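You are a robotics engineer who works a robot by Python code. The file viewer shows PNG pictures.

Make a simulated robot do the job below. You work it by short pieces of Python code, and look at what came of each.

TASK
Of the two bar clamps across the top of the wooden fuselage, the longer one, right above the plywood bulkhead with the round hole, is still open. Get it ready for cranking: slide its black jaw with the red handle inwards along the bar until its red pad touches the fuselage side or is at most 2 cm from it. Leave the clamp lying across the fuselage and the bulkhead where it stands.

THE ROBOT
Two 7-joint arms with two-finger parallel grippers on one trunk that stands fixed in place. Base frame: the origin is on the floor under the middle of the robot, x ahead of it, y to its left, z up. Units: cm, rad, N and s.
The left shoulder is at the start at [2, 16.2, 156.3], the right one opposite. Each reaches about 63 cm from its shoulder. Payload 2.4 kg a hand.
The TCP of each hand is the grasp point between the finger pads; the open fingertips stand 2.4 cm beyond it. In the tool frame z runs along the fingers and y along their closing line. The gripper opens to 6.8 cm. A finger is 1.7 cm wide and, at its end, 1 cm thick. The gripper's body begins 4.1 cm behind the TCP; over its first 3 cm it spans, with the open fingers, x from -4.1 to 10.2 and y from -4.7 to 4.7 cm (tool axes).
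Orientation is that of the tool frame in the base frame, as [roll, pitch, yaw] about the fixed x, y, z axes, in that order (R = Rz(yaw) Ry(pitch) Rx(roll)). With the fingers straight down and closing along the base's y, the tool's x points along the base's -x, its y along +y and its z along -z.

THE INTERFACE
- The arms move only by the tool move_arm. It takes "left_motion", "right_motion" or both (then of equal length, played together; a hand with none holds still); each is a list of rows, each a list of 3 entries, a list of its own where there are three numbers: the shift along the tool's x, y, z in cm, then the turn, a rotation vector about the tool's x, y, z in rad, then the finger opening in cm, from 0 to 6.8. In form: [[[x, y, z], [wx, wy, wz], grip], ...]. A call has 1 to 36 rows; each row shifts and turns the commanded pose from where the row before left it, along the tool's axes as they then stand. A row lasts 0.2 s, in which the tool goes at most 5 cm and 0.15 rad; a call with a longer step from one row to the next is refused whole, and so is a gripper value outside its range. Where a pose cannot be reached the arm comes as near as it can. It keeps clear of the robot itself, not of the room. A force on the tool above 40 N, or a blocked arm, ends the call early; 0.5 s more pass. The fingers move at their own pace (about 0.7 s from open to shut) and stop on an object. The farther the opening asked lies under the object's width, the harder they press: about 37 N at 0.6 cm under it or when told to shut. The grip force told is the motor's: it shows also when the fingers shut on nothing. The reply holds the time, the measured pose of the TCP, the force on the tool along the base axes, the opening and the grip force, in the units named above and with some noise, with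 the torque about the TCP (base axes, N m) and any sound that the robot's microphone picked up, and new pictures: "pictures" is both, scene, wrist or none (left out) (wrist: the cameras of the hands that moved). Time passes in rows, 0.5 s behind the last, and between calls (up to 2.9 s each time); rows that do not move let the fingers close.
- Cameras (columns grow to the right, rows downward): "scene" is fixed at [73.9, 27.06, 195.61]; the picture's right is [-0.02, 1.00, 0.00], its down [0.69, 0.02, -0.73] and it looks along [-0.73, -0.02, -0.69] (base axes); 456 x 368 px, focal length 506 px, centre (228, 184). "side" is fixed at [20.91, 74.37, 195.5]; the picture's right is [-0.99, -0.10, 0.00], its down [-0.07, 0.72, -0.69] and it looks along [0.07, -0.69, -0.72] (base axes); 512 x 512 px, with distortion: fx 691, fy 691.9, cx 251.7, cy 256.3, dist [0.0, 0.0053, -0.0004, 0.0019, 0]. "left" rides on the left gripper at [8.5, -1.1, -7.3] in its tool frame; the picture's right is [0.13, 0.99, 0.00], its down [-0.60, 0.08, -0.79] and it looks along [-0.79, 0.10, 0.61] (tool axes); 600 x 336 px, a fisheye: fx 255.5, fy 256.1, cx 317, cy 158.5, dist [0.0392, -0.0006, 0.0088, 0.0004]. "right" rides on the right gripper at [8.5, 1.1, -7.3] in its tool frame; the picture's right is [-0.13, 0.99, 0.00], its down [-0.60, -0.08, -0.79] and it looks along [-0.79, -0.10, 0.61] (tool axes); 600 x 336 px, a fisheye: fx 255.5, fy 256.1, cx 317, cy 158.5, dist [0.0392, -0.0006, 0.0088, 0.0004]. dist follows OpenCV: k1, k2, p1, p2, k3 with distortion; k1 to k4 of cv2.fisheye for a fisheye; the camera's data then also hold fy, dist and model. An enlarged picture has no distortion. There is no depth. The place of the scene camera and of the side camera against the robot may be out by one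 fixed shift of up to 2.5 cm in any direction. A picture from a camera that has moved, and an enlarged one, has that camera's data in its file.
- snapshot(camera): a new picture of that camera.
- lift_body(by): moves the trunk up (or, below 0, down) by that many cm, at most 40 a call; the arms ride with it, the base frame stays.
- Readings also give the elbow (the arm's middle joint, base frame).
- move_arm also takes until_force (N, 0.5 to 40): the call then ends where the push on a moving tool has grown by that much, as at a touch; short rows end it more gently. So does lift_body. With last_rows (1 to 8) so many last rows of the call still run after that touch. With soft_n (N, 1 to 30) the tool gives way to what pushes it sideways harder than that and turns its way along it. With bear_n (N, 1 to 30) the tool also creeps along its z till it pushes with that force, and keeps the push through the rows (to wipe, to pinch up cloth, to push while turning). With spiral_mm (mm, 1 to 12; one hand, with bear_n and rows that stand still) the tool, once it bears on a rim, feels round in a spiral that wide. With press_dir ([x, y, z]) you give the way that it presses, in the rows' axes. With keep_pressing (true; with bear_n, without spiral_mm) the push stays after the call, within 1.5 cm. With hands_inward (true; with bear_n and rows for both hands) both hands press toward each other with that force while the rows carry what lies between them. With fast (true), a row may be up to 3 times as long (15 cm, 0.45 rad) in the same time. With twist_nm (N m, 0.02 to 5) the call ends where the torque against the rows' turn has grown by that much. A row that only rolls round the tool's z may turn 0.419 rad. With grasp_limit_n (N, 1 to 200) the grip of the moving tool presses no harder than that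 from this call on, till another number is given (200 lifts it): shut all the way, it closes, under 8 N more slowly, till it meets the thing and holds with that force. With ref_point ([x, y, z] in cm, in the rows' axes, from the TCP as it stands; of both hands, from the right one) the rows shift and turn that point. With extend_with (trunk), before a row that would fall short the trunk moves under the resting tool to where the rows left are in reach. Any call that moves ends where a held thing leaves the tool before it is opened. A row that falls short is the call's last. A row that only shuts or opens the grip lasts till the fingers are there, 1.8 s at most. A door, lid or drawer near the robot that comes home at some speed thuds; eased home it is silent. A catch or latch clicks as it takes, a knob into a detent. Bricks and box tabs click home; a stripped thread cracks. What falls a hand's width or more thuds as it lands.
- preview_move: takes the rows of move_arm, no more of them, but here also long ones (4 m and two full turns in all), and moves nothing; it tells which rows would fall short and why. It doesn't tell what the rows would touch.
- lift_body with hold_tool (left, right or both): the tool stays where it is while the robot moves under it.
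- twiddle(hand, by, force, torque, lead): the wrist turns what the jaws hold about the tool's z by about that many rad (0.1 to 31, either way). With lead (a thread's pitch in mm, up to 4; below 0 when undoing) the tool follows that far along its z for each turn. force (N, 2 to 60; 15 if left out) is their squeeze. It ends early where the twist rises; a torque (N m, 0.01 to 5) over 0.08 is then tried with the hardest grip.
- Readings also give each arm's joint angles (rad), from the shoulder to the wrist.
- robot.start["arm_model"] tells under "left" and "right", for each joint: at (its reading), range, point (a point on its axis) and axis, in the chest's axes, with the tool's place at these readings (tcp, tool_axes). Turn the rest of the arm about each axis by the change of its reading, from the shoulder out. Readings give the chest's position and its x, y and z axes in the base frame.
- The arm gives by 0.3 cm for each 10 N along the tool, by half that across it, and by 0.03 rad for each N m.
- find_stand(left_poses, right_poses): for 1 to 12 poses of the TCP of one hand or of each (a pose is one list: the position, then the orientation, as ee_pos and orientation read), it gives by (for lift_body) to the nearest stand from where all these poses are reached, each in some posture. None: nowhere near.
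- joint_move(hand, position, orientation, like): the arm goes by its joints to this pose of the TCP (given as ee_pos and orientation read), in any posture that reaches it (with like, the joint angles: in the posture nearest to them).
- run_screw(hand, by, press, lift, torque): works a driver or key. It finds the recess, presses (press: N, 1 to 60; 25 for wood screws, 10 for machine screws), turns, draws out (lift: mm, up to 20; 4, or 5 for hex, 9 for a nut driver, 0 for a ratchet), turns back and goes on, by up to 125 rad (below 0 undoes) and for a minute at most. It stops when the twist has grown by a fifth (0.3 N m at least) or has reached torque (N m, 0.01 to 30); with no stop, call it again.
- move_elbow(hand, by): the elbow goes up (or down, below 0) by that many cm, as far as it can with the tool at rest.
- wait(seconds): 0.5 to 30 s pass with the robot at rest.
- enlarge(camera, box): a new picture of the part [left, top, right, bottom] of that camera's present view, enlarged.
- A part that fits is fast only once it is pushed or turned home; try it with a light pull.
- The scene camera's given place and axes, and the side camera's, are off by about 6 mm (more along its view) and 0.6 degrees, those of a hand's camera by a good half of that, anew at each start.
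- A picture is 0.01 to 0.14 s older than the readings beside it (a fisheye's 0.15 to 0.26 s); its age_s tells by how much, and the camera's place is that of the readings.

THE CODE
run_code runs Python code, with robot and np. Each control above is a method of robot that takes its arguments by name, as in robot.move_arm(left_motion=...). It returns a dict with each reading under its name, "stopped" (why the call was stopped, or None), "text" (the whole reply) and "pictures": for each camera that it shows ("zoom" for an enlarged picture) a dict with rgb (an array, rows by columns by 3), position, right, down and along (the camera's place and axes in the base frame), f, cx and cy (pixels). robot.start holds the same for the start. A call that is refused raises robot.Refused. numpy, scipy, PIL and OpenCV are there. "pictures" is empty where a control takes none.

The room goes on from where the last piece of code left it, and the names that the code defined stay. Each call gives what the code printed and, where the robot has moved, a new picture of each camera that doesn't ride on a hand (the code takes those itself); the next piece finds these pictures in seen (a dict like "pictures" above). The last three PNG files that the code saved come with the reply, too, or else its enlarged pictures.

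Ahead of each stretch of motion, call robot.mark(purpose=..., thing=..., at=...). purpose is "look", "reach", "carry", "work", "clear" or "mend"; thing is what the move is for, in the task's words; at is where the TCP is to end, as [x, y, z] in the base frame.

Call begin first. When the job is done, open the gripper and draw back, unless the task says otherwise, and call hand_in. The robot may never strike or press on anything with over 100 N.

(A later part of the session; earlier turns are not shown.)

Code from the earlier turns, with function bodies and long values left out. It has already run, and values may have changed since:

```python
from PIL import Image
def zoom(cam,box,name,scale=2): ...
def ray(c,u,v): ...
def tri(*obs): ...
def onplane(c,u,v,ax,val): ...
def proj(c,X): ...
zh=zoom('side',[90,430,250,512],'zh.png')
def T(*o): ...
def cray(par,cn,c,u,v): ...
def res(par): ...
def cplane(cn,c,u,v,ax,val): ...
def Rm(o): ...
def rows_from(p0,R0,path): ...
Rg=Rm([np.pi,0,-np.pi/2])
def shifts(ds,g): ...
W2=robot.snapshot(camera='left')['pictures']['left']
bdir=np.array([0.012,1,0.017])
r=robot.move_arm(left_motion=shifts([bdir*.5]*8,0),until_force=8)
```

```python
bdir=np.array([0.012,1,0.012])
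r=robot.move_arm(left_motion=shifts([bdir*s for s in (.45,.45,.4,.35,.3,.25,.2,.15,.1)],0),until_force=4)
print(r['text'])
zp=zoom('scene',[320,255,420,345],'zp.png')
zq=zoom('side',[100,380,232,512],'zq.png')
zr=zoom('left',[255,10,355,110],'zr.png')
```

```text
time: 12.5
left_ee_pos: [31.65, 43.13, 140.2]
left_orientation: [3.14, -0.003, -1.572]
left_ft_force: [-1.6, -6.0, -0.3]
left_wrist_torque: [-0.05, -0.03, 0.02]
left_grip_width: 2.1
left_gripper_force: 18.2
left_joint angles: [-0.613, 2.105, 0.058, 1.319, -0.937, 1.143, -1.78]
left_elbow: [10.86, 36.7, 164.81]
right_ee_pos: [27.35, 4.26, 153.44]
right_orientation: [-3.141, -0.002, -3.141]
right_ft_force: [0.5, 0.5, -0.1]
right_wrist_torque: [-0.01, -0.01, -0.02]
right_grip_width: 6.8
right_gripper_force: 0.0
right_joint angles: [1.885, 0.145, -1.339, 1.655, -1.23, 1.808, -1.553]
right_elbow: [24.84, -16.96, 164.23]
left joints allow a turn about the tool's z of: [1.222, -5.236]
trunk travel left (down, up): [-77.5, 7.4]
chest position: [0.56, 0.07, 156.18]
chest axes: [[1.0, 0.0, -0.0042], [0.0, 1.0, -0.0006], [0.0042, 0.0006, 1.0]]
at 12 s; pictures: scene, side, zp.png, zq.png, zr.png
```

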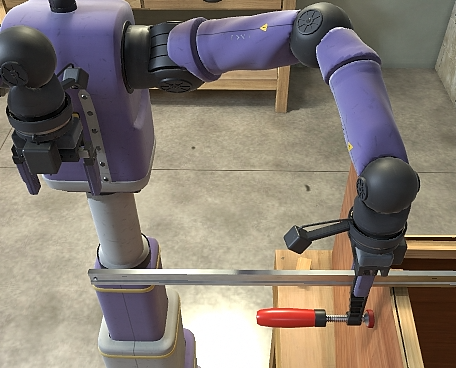

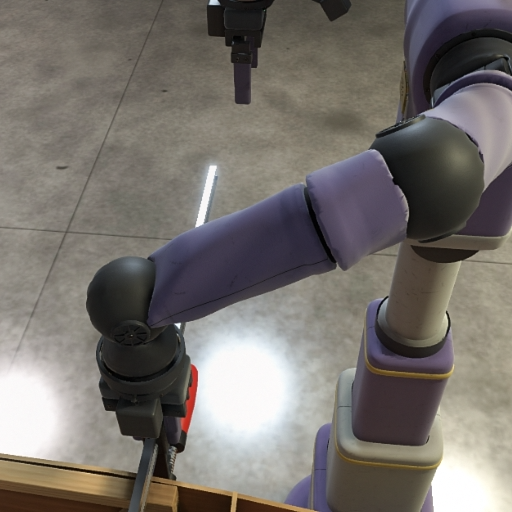

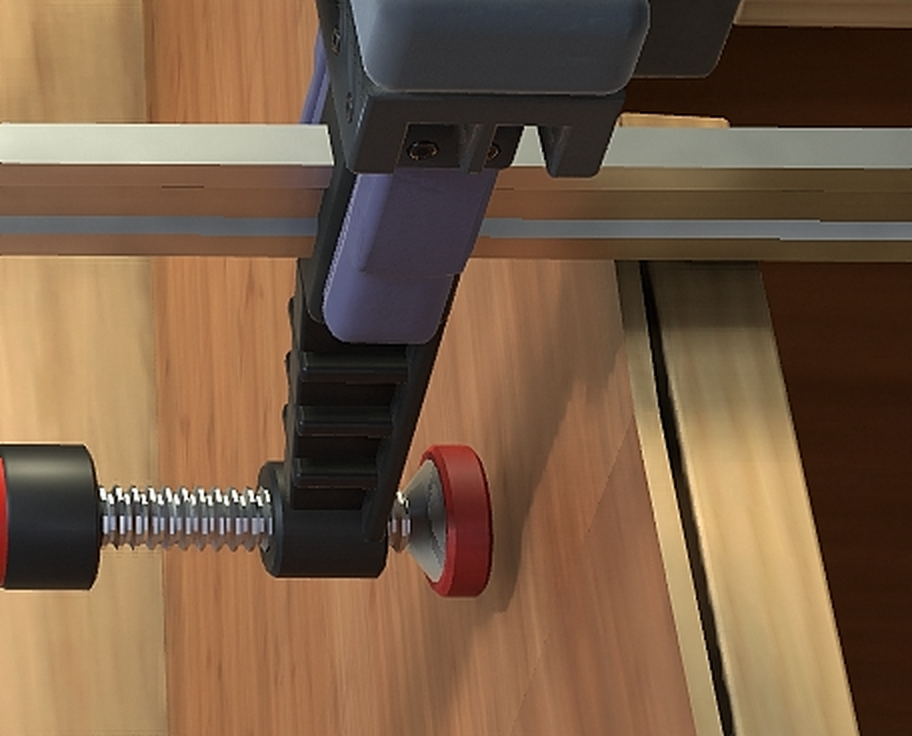

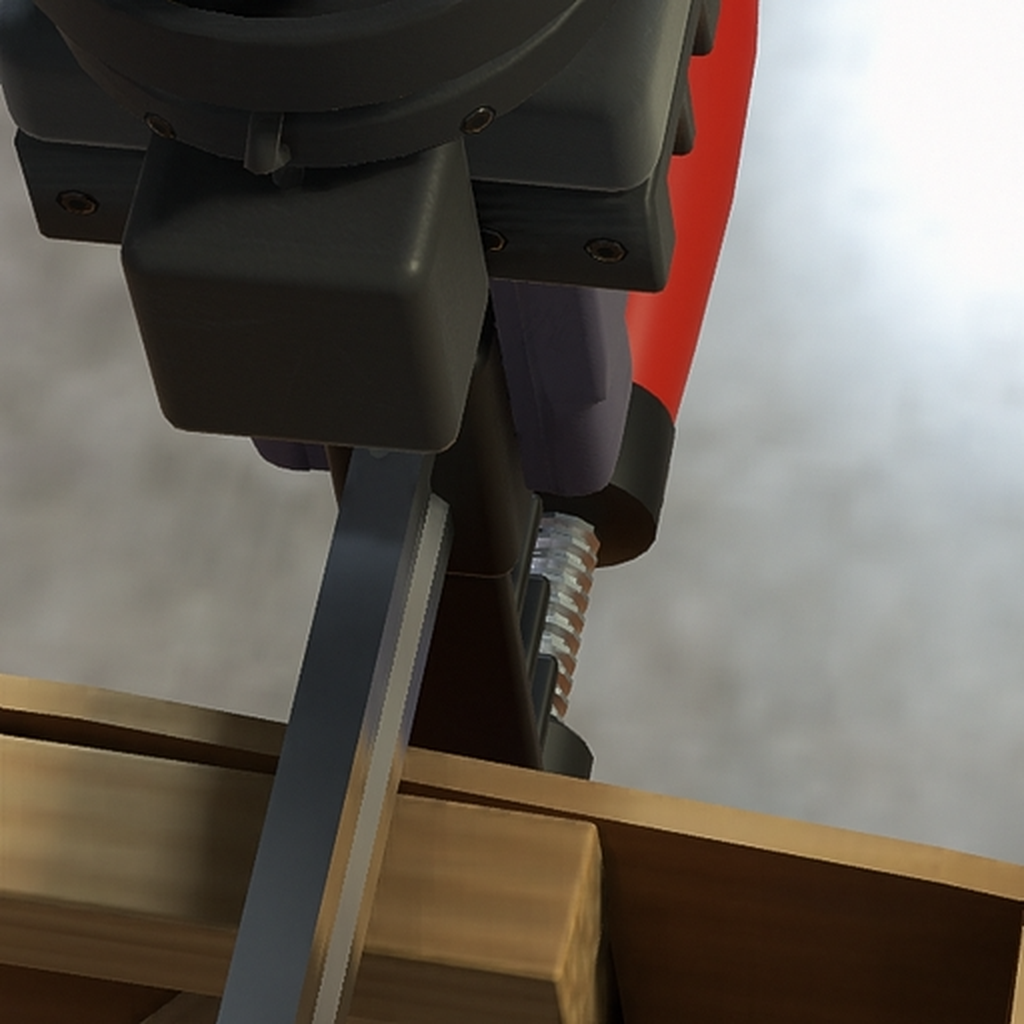

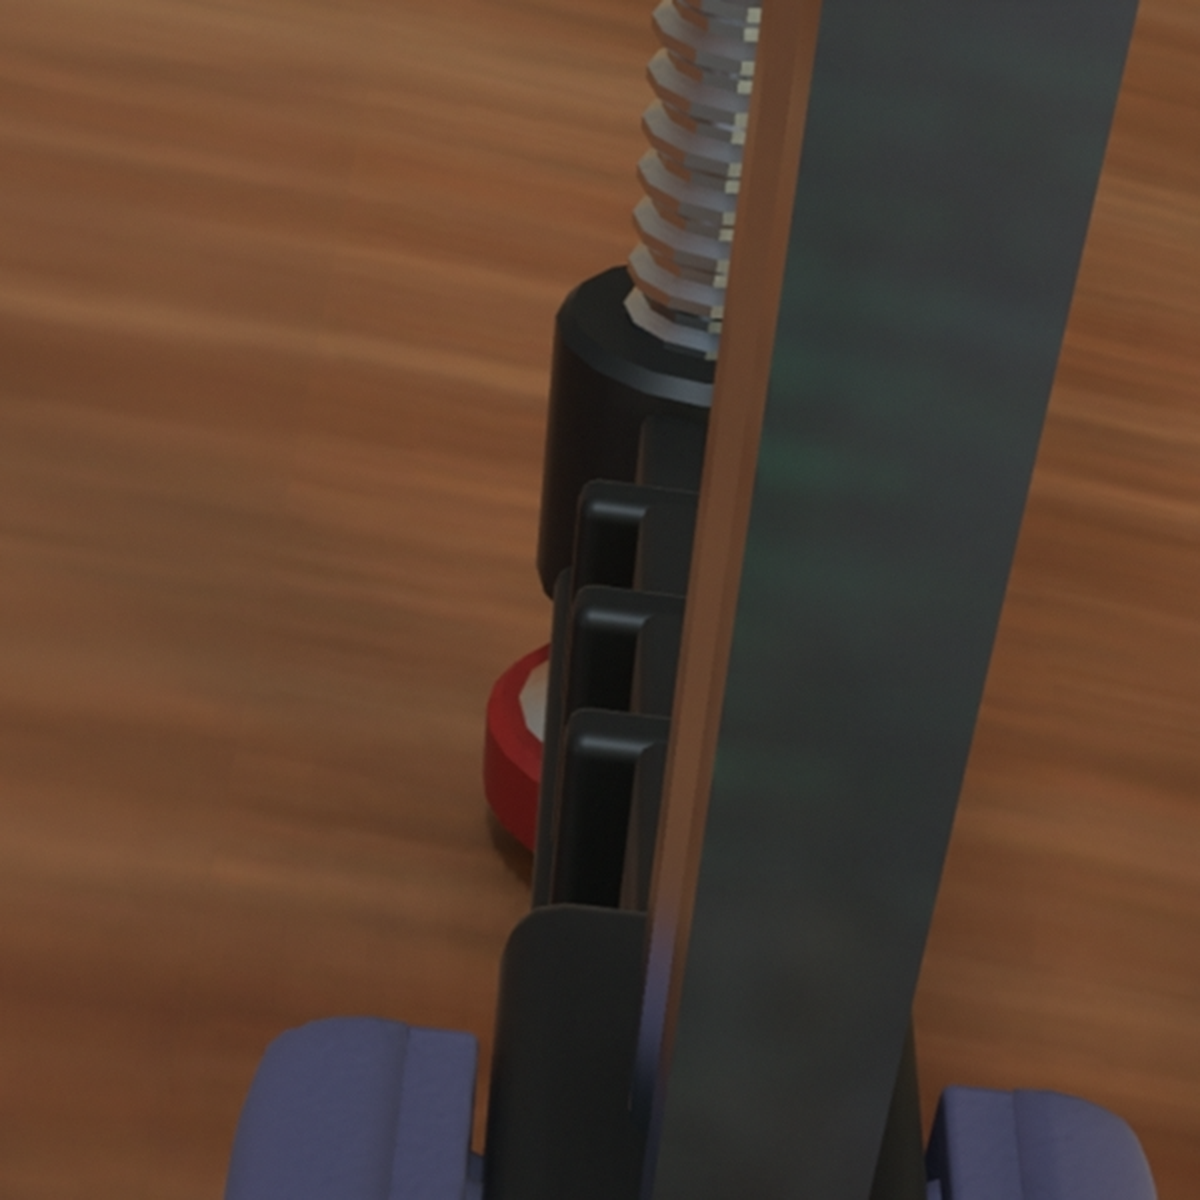

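```python
robot.mark(purpose='clear',thing='black jaw with the red handle',at=[29.6,37.1,154.2])
ds=[[0,0,0],[0,0,1.2],[0,0,2.2],[0,-.2,2.6],[-.3,-1,2.8],[-.6,-1.8,2.6],[-.7,-2,1.9],[-.4,-1,.7]]
r=robot.move_arm(left_motion=shifts(ds,[5.0]+[6.8]*7))
print(r['text'])
zs=zoom('scene',[320,230,456,345],'zs.png')
zt_=zoom('side',[90,430,250,512],'zt.png')
W3=robot.snapshot(camera='left')['pictures']['left']
Image.fromarray(W3['rgb']).resize((1200,672),Image.LANCZOS).save('w3.png')
```

```text
time: 16.2
left_ee_pos: [29.66, 37.25, 154.3]
left_orientation: [-3.137, 0.003, -1.575]
left_ft_force: [0.5, 0.4, 0.0]
left_wrist_torque: [-0.05, -0.01, 0.03]
left_grip_width: 6.8
left_gripper_force: 0.0
left_joint angles: [-0.147, 2.283, 0.028, 1.511, -0.862, 1.477, -1.599]
left_elbow: [6.81, 34.24, 171.29]
right_ee_pos: [27.38, 4.38, 153.59]
right_orientation: [-3.141, -0.002, -3.141]
right_ft_force: [-0.4, 0.4, 0.8]
right_wrist_torque: [0.02, 0.0, 0.05]
right_grip_width: 6.8
right_gripper_force: 0.1
right_joint angles: [1.883, 0.15, -1.337, 1.658, -1.23, 1.808, -1.555]
right_elbow: [24.42, -17.21, 164.48]
left joints allow a turn about the tool's z of: [1.571, -4.712]
trunk travel left (down, up): [-77.4, 7.5]
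chest position: [0.55, 0.4, 156.13]
chest axes: [[1.0, 0.0, -0.0043], [0.0, 1.0, -0.0022], [0.0043, 0.0022, 1.0]]
at 16 s; pictures: scene, side, zs.png, zt.png, w3.png
```

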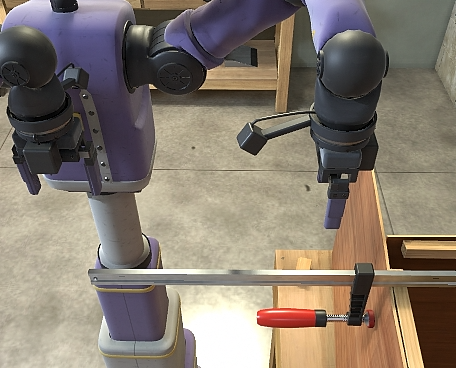

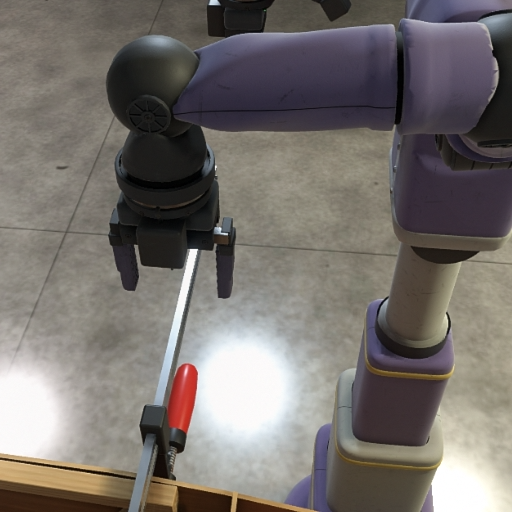

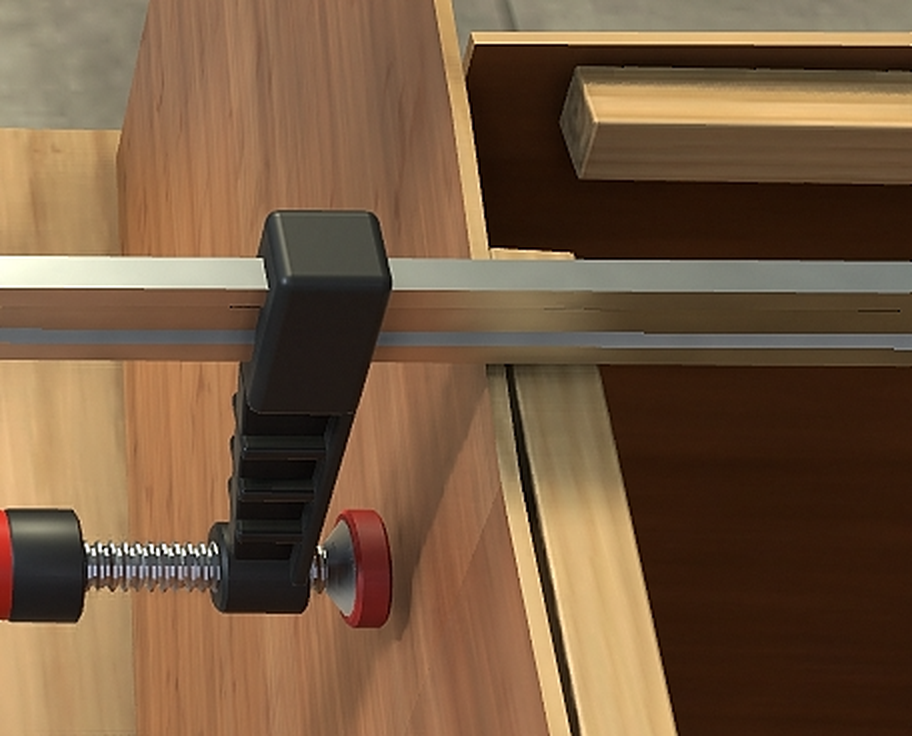

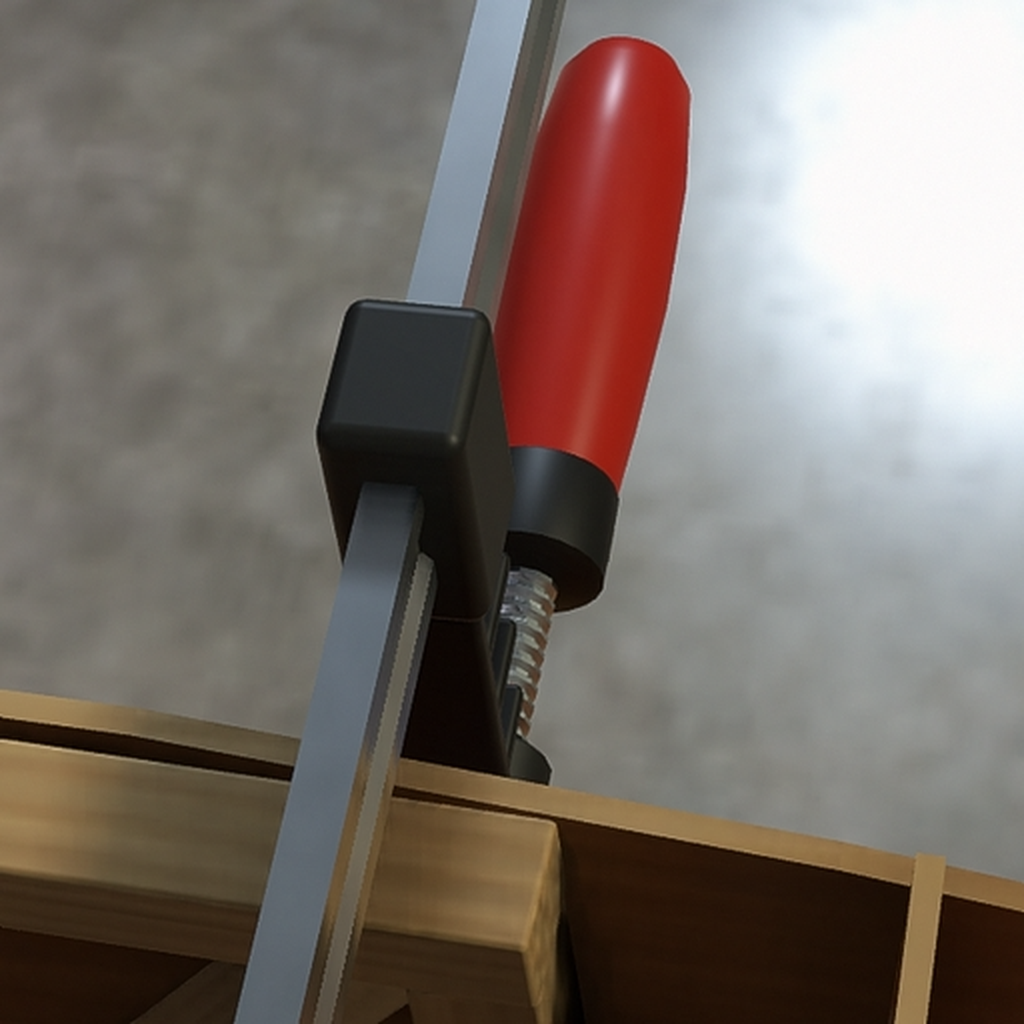

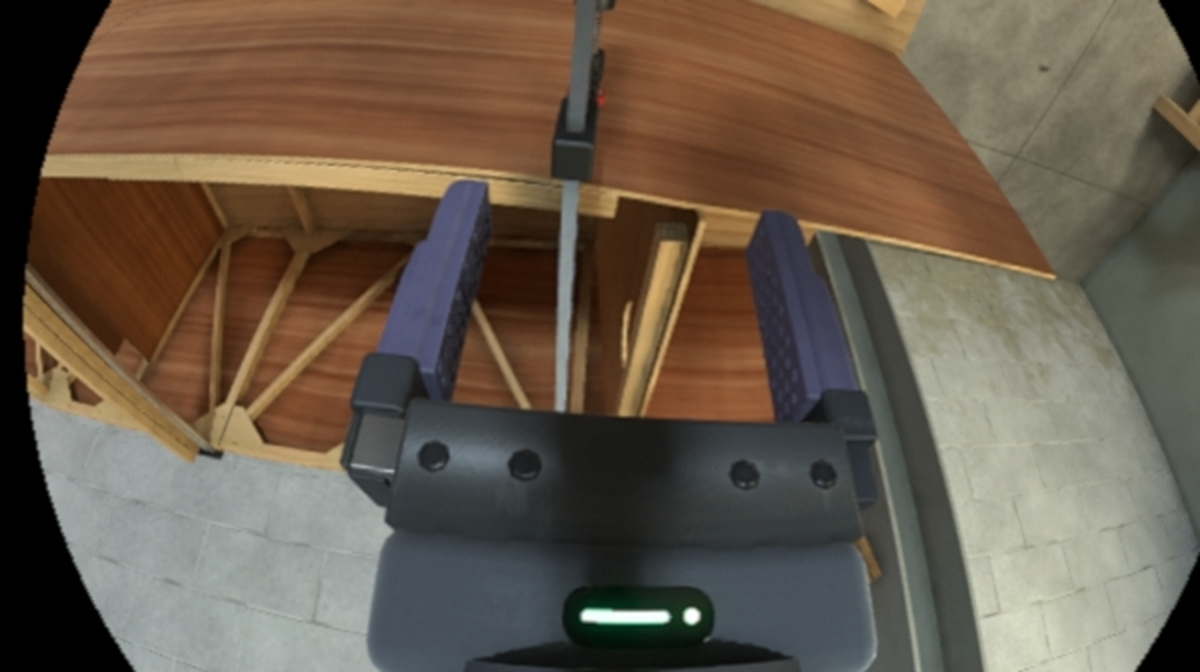

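```python
print('pad face',cplane('sc',zs,388,569,2,129.65))
print('side top edge',cplane('sc',zs,486,366,2,138.1))
print('bulkhead corner',cplane('sd',zt_,945,856,2,139.18),'was',cplane('sd',zh,941,856,2,139.18))
zo=zoom('scene',[70,245,146,306],'zo.png')
```

```text
pad face [ 31.34  46.05 129.65]
side top edge [ 31.71  46.44 138.1 ]
bulkhead corner [ 23.35  47.64 139.18] was [ 23.4   47.64 139.18]
at 16 s; pictures: zo.png
```

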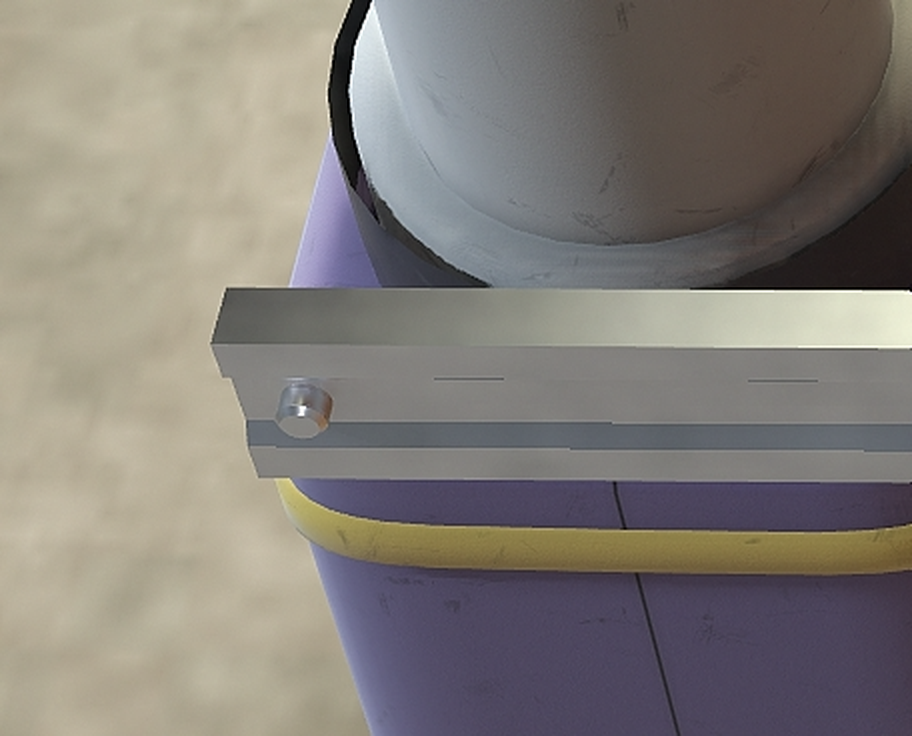

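Request:
hand_in()

```text
Handed in.
```

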